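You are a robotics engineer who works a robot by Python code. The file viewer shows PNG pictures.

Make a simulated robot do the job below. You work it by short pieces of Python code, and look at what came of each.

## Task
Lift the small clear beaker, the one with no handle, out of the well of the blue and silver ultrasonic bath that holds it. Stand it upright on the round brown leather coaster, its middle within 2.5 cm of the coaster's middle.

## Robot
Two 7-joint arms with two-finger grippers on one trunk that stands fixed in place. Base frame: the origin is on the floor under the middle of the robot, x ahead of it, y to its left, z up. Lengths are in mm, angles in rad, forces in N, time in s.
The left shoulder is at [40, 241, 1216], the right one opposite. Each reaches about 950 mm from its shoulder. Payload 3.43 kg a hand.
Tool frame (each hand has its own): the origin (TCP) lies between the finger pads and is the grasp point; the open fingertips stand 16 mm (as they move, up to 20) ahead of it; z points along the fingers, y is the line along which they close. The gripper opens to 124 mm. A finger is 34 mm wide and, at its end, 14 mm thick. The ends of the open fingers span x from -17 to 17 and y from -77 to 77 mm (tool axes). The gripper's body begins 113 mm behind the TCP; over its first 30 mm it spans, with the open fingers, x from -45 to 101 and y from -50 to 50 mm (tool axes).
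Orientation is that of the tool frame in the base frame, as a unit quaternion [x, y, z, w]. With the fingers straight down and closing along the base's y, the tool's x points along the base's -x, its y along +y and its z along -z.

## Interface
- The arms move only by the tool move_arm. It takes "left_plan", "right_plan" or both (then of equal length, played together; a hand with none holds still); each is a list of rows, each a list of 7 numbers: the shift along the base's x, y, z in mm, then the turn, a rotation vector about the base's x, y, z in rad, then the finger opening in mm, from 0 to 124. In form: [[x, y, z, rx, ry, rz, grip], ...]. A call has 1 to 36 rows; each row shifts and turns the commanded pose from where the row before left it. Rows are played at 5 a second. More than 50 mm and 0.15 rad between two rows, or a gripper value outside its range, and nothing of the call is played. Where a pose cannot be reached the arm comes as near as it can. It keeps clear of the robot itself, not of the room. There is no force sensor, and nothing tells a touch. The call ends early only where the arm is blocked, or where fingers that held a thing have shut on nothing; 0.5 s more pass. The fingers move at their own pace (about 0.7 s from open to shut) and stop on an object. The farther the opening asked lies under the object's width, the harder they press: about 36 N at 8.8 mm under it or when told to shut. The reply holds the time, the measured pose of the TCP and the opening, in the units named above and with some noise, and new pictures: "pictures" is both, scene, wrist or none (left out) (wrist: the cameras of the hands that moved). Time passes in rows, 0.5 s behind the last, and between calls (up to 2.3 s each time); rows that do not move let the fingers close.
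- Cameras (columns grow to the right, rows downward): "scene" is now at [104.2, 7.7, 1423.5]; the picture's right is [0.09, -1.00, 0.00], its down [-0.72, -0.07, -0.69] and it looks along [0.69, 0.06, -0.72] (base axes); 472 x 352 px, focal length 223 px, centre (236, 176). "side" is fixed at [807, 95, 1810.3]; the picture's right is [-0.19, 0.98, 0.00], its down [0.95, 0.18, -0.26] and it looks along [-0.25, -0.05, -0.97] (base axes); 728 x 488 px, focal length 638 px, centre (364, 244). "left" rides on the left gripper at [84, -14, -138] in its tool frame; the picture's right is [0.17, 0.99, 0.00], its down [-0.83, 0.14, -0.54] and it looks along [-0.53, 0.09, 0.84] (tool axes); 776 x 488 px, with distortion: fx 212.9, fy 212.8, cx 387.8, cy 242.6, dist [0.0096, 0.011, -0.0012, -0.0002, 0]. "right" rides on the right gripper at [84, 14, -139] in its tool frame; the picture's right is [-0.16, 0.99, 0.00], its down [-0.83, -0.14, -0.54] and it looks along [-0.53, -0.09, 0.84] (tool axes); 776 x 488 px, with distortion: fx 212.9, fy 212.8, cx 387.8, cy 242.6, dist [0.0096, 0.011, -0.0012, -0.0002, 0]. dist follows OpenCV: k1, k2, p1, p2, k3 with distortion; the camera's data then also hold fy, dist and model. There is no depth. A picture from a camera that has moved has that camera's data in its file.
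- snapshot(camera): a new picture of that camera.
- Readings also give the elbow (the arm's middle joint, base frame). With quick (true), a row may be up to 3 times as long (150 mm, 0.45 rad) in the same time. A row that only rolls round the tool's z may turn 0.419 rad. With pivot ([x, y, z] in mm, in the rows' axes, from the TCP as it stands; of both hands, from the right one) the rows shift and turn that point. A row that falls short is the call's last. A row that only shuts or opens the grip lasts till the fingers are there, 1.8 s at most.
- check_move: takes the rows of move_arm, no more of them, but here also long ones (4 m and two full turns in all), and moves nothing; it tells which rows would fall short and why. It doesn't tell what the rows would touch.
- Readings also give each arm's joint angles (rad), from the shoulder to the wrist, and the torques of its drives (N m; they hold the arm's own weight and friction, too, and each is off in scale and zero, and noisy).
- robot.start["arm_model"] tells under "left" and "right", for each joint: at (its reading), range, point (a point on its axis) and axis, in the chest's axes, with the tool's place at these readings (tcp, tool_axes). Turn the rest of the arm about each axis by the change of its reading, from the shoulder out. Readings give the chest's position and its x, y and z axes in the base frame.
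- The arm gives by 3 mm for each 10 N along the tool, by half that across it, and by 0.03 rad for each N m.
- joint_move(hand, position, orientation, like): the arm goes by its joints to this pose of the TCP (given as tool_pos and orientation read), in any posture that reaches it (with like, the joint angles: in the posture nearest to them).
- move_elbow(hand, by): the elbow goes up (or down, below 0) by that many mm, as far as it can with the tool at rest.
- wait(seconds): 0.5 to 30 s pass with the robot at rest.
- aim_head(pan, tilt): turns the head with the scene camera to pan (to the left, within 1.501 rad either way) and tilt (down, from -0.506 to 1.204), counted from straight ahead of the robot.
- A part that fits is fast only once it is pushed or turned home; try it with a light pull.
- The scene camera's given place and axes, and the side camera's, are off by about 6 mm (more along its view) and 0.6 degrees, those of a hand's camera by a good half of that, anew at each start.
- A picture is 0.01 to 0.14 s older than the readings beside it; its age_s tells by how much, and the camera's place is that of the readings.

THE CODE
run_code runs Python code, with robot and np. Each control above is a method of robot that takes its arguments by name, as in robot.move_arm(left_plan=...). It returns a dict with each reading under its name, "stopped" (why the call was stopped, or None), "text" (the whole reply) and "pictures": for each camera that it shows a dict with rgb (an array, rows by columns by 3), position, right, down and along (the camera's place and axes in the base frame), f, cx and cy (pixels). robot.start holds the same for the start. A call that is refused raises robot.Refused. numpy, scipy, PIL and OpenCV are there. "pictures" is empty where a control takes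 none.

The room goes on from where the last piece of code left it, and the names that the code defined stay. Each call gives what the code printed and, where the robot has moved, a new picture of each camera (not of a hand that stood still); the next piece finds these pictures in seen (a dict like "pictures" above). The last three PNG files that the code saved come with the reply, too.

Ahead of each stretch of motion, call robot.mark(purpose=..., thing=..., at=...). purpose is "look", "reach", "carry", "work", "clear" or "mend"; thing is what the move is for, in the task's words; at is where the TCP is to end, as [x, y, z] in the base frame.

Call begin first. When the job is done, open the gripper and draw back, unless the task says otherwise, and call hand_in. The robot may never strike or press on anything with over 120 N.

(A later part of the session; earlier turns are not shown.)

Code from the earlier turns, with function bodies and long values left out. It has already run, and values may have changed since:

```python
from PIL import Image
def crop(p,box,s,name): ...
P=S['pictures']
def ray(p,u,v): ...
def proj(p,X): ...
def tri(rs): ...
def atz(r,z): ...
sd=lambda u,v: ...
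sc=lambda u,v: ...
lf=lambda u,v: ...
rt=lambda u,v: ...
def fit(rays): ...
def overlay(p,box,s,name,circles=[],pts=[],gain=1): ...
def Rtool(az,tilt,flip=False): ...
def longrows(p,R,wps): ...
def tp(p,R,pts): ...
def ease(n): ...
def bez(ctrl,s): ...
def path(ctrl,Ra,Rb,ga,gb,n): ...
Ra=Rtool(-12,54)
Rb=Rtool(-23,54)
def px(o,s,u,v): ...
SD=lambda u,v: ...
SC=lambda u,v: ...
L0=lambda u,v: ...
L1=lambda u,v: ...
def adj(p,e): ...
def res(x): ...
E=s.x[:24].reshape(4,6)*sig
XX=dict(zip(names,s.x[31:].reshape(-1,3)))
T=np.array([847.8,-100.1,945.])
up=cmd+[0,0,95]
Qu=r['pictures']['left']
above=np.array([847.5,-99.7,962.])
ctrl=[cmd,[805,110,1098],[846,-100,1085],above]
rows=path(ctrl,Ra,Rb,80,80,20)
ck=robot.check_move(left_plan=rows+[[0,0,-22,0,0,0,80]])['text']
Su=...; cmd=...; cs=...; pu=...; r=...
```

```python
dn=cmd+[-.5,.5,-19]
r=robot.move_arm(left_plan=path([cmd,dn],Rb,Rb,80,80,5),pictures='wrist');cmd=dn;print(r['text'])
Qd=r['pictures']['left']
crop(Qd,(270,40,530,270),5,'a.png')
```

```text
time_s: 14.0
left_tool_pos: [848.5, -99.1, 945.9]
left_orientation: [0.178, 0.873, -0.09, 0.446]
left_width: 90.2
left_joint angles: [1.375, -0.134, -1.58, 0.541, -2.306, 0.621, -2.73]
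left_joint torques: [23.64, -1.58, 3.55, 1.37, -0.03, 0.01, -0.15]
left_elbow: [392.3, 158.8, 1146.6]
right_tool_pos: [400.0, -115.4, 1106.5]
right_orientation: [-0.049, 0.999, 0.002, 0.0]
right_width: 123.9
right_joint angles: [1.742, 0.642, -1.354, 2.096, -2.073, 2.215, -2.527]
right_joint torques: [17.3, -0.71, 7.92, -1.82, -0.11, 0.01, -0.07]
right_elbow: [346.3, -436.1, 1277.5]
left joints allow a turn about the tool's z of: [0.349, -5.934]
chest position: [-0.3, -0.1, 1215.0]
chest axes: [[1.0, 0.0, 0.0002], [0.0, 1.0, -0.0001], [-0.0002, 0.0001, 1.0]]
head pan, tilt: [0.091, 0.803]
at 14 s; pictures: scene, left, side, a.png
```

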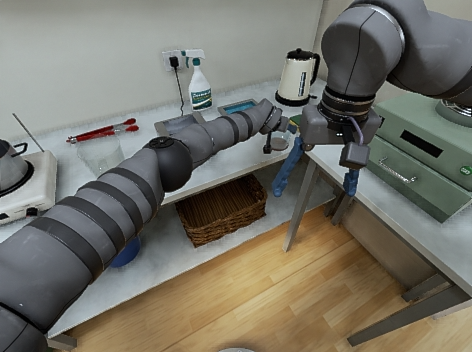

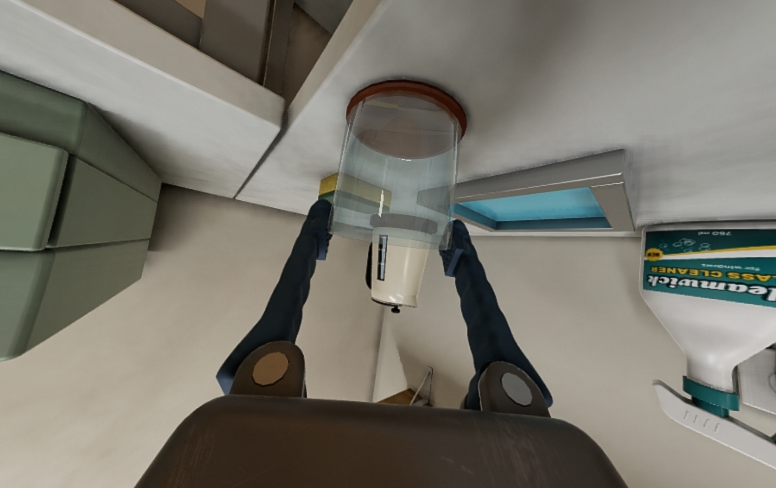

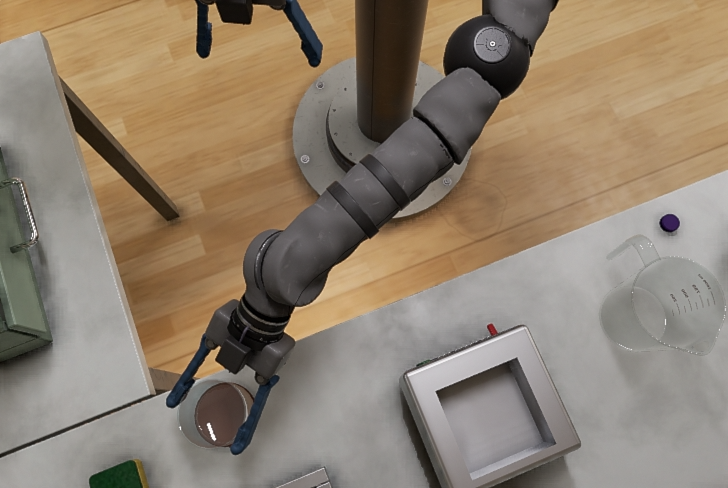

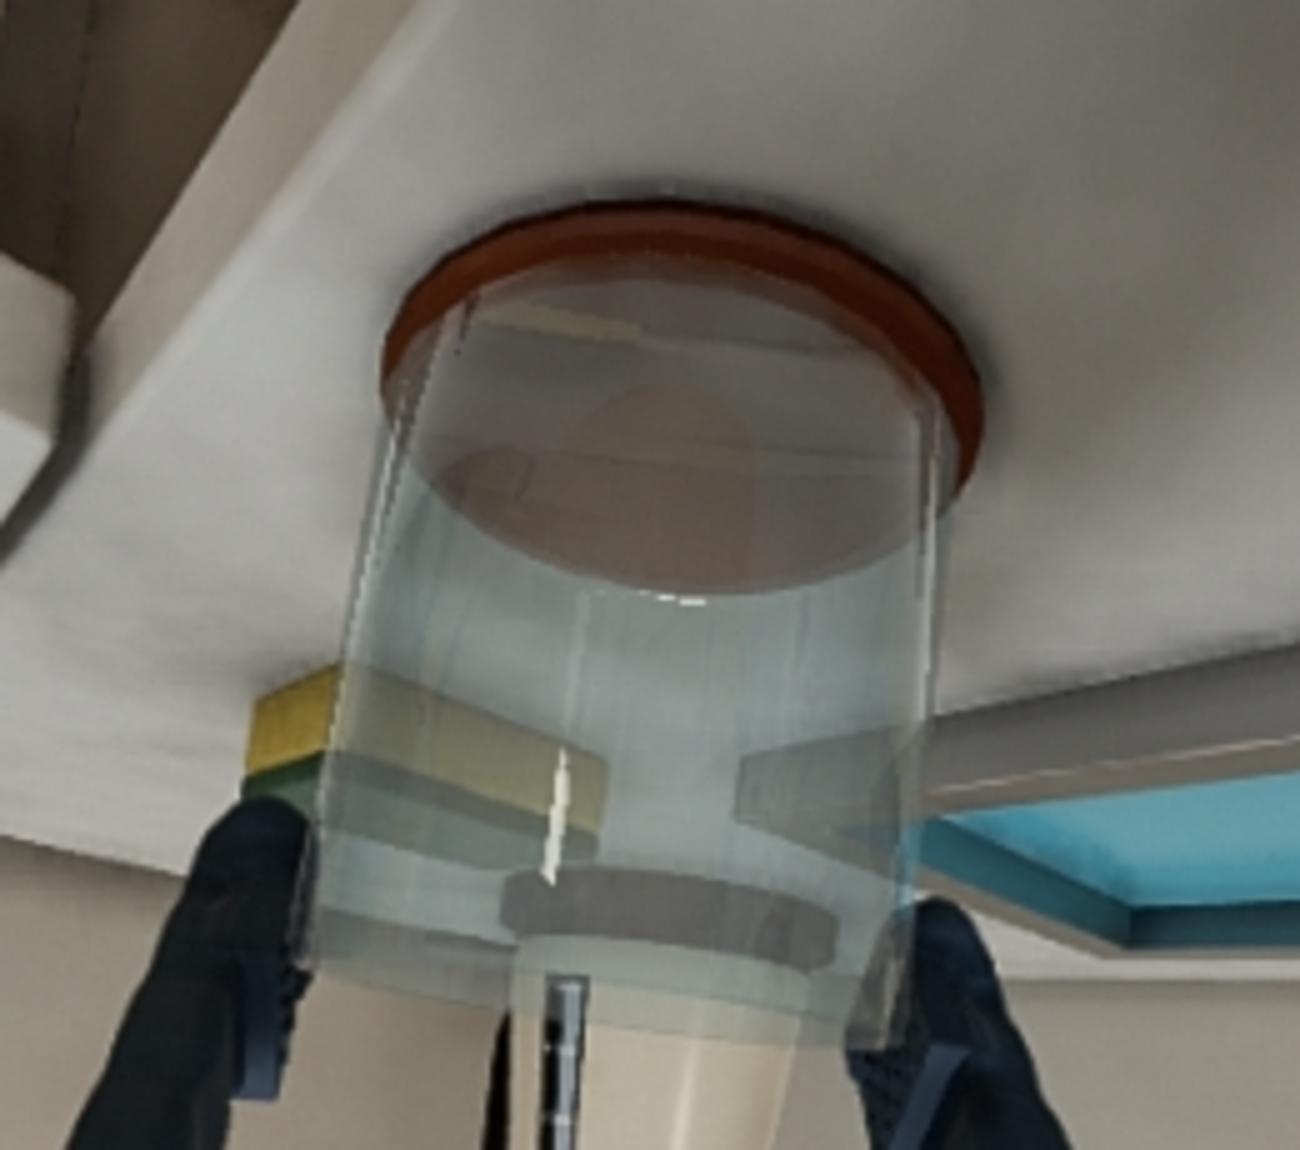

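```python
back=cmd-Rb.apply([0,0,105])+[0,0,45]
rows=[[0,0,0,0,0,0,116]]+path([cmd,back],Rb,Rb,116,124,7)
ck=robot.check_move(left_plan=rows)['text'];print(ck,back)
if 'every row' in ck:
    robot.mark(purpose="clear",thing="small clear beaker",at=back.tolist())
    r=robot.move_arm(left_plan=rows,pictures='wrist');cmd=back;print(r['text'])
    cs=[(848,-100,947.5,44.5),(847.8,-100.1,861.5,45)]
    overlay(adj(r['pictures']['left'],E[2]),(320,40,500,220),6,'a.png',cs)
    Su=robot.snapshot(camera='side')['pictures']['side']
    overlay(adj(Su,E[0]),(140,330,310,488),6,'b.png',cs)
    Image.fromarray(np.clip(np.abs(Su['rgb'].astype(int)-P['side']['rgb'])*3,0,255).astype(np.uint8)).save('c.png')
```

```text
every row is in reach [ 768.80607267  -66.00864707 1049.71745149]
time_s: 16.5
left_tool_pos: [770.1, -67.1, 1048.9]
left_orientation: [0.176, 0.873, -0.09, 0.446]
left_width: 123.5
left_joint angles: [1.588, 0.216, -1.667, 1.307, -2.56, 0.976, -2.372]
left_joint torques: [27.03, -0.17, 10.47, 0.18, -0.46, -0.56, -0.02]
left_elbow: [403.5, 288.6, 1217.8]
right_tool_pos: [400.3, -115.5, 1106.4]
right_orientation: [-0.048, 0.999, 0.002, 0.0]
right_width: 123.9
right_joint angles: [1.742, 0.642, -1.354, 2.096, -2.073, 2.213, -2.527]
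right_joint torques: [18.07, -1.55, 8.15, -1.95, -0.22, 0.11, -0.06]
right_elbow: [346.3, -436.1, 1277.5]
left joints allow a turn about the tool's z of: [1.396, -5.76]
chest position: [-0.0, -0.2, 1215.0]
chest axes: [[1.0, 0.0, -0.0001], [0.0, 1.0, 0.0], [0.0001, 0.0, 1.0]]
head pan, tilt: [0.091, 0.803]
at 17 s; pictures: scene, left, side, a.png, b.png, c.png
```

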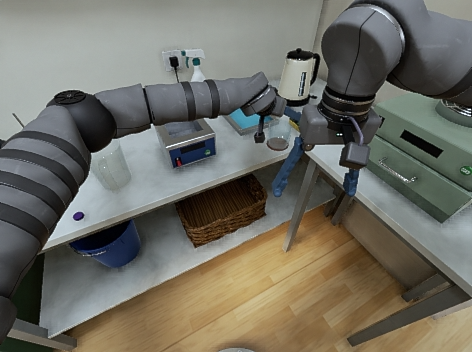

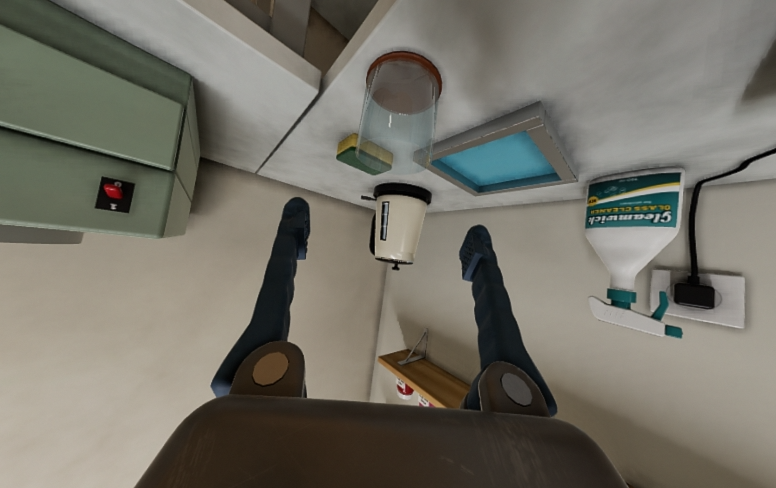

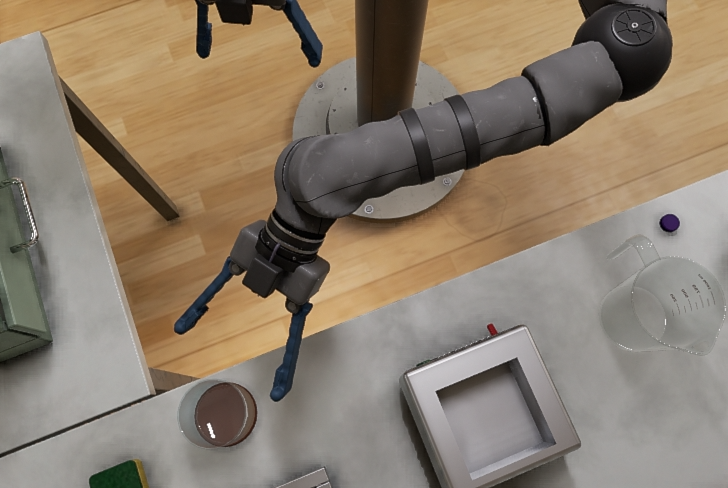

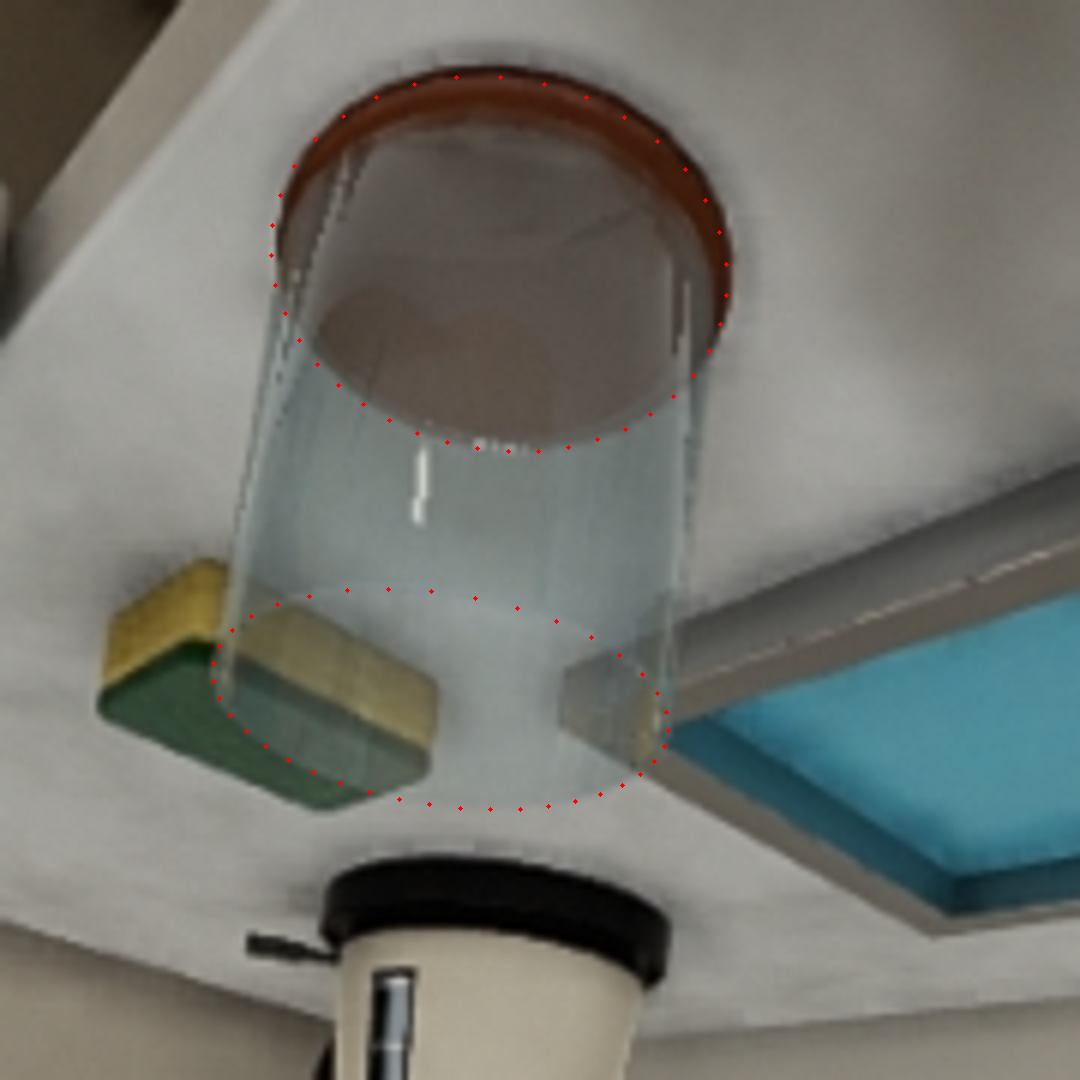

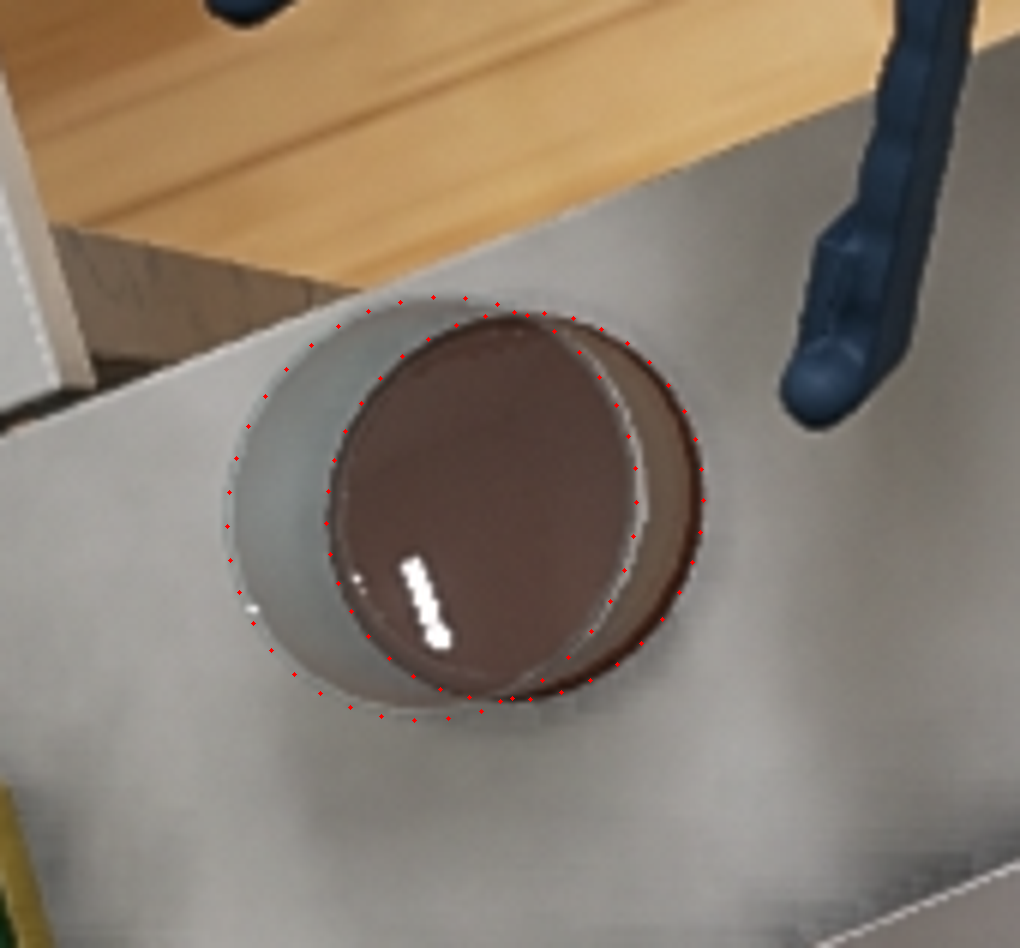

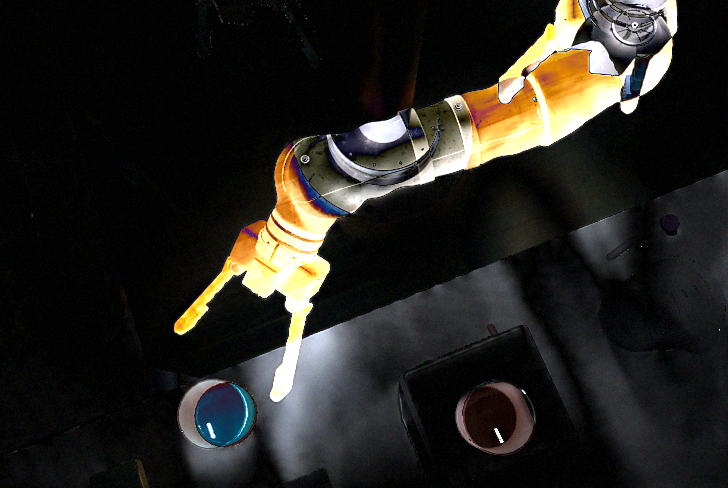

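Request:
hand_in()

```text
Handed in.
```

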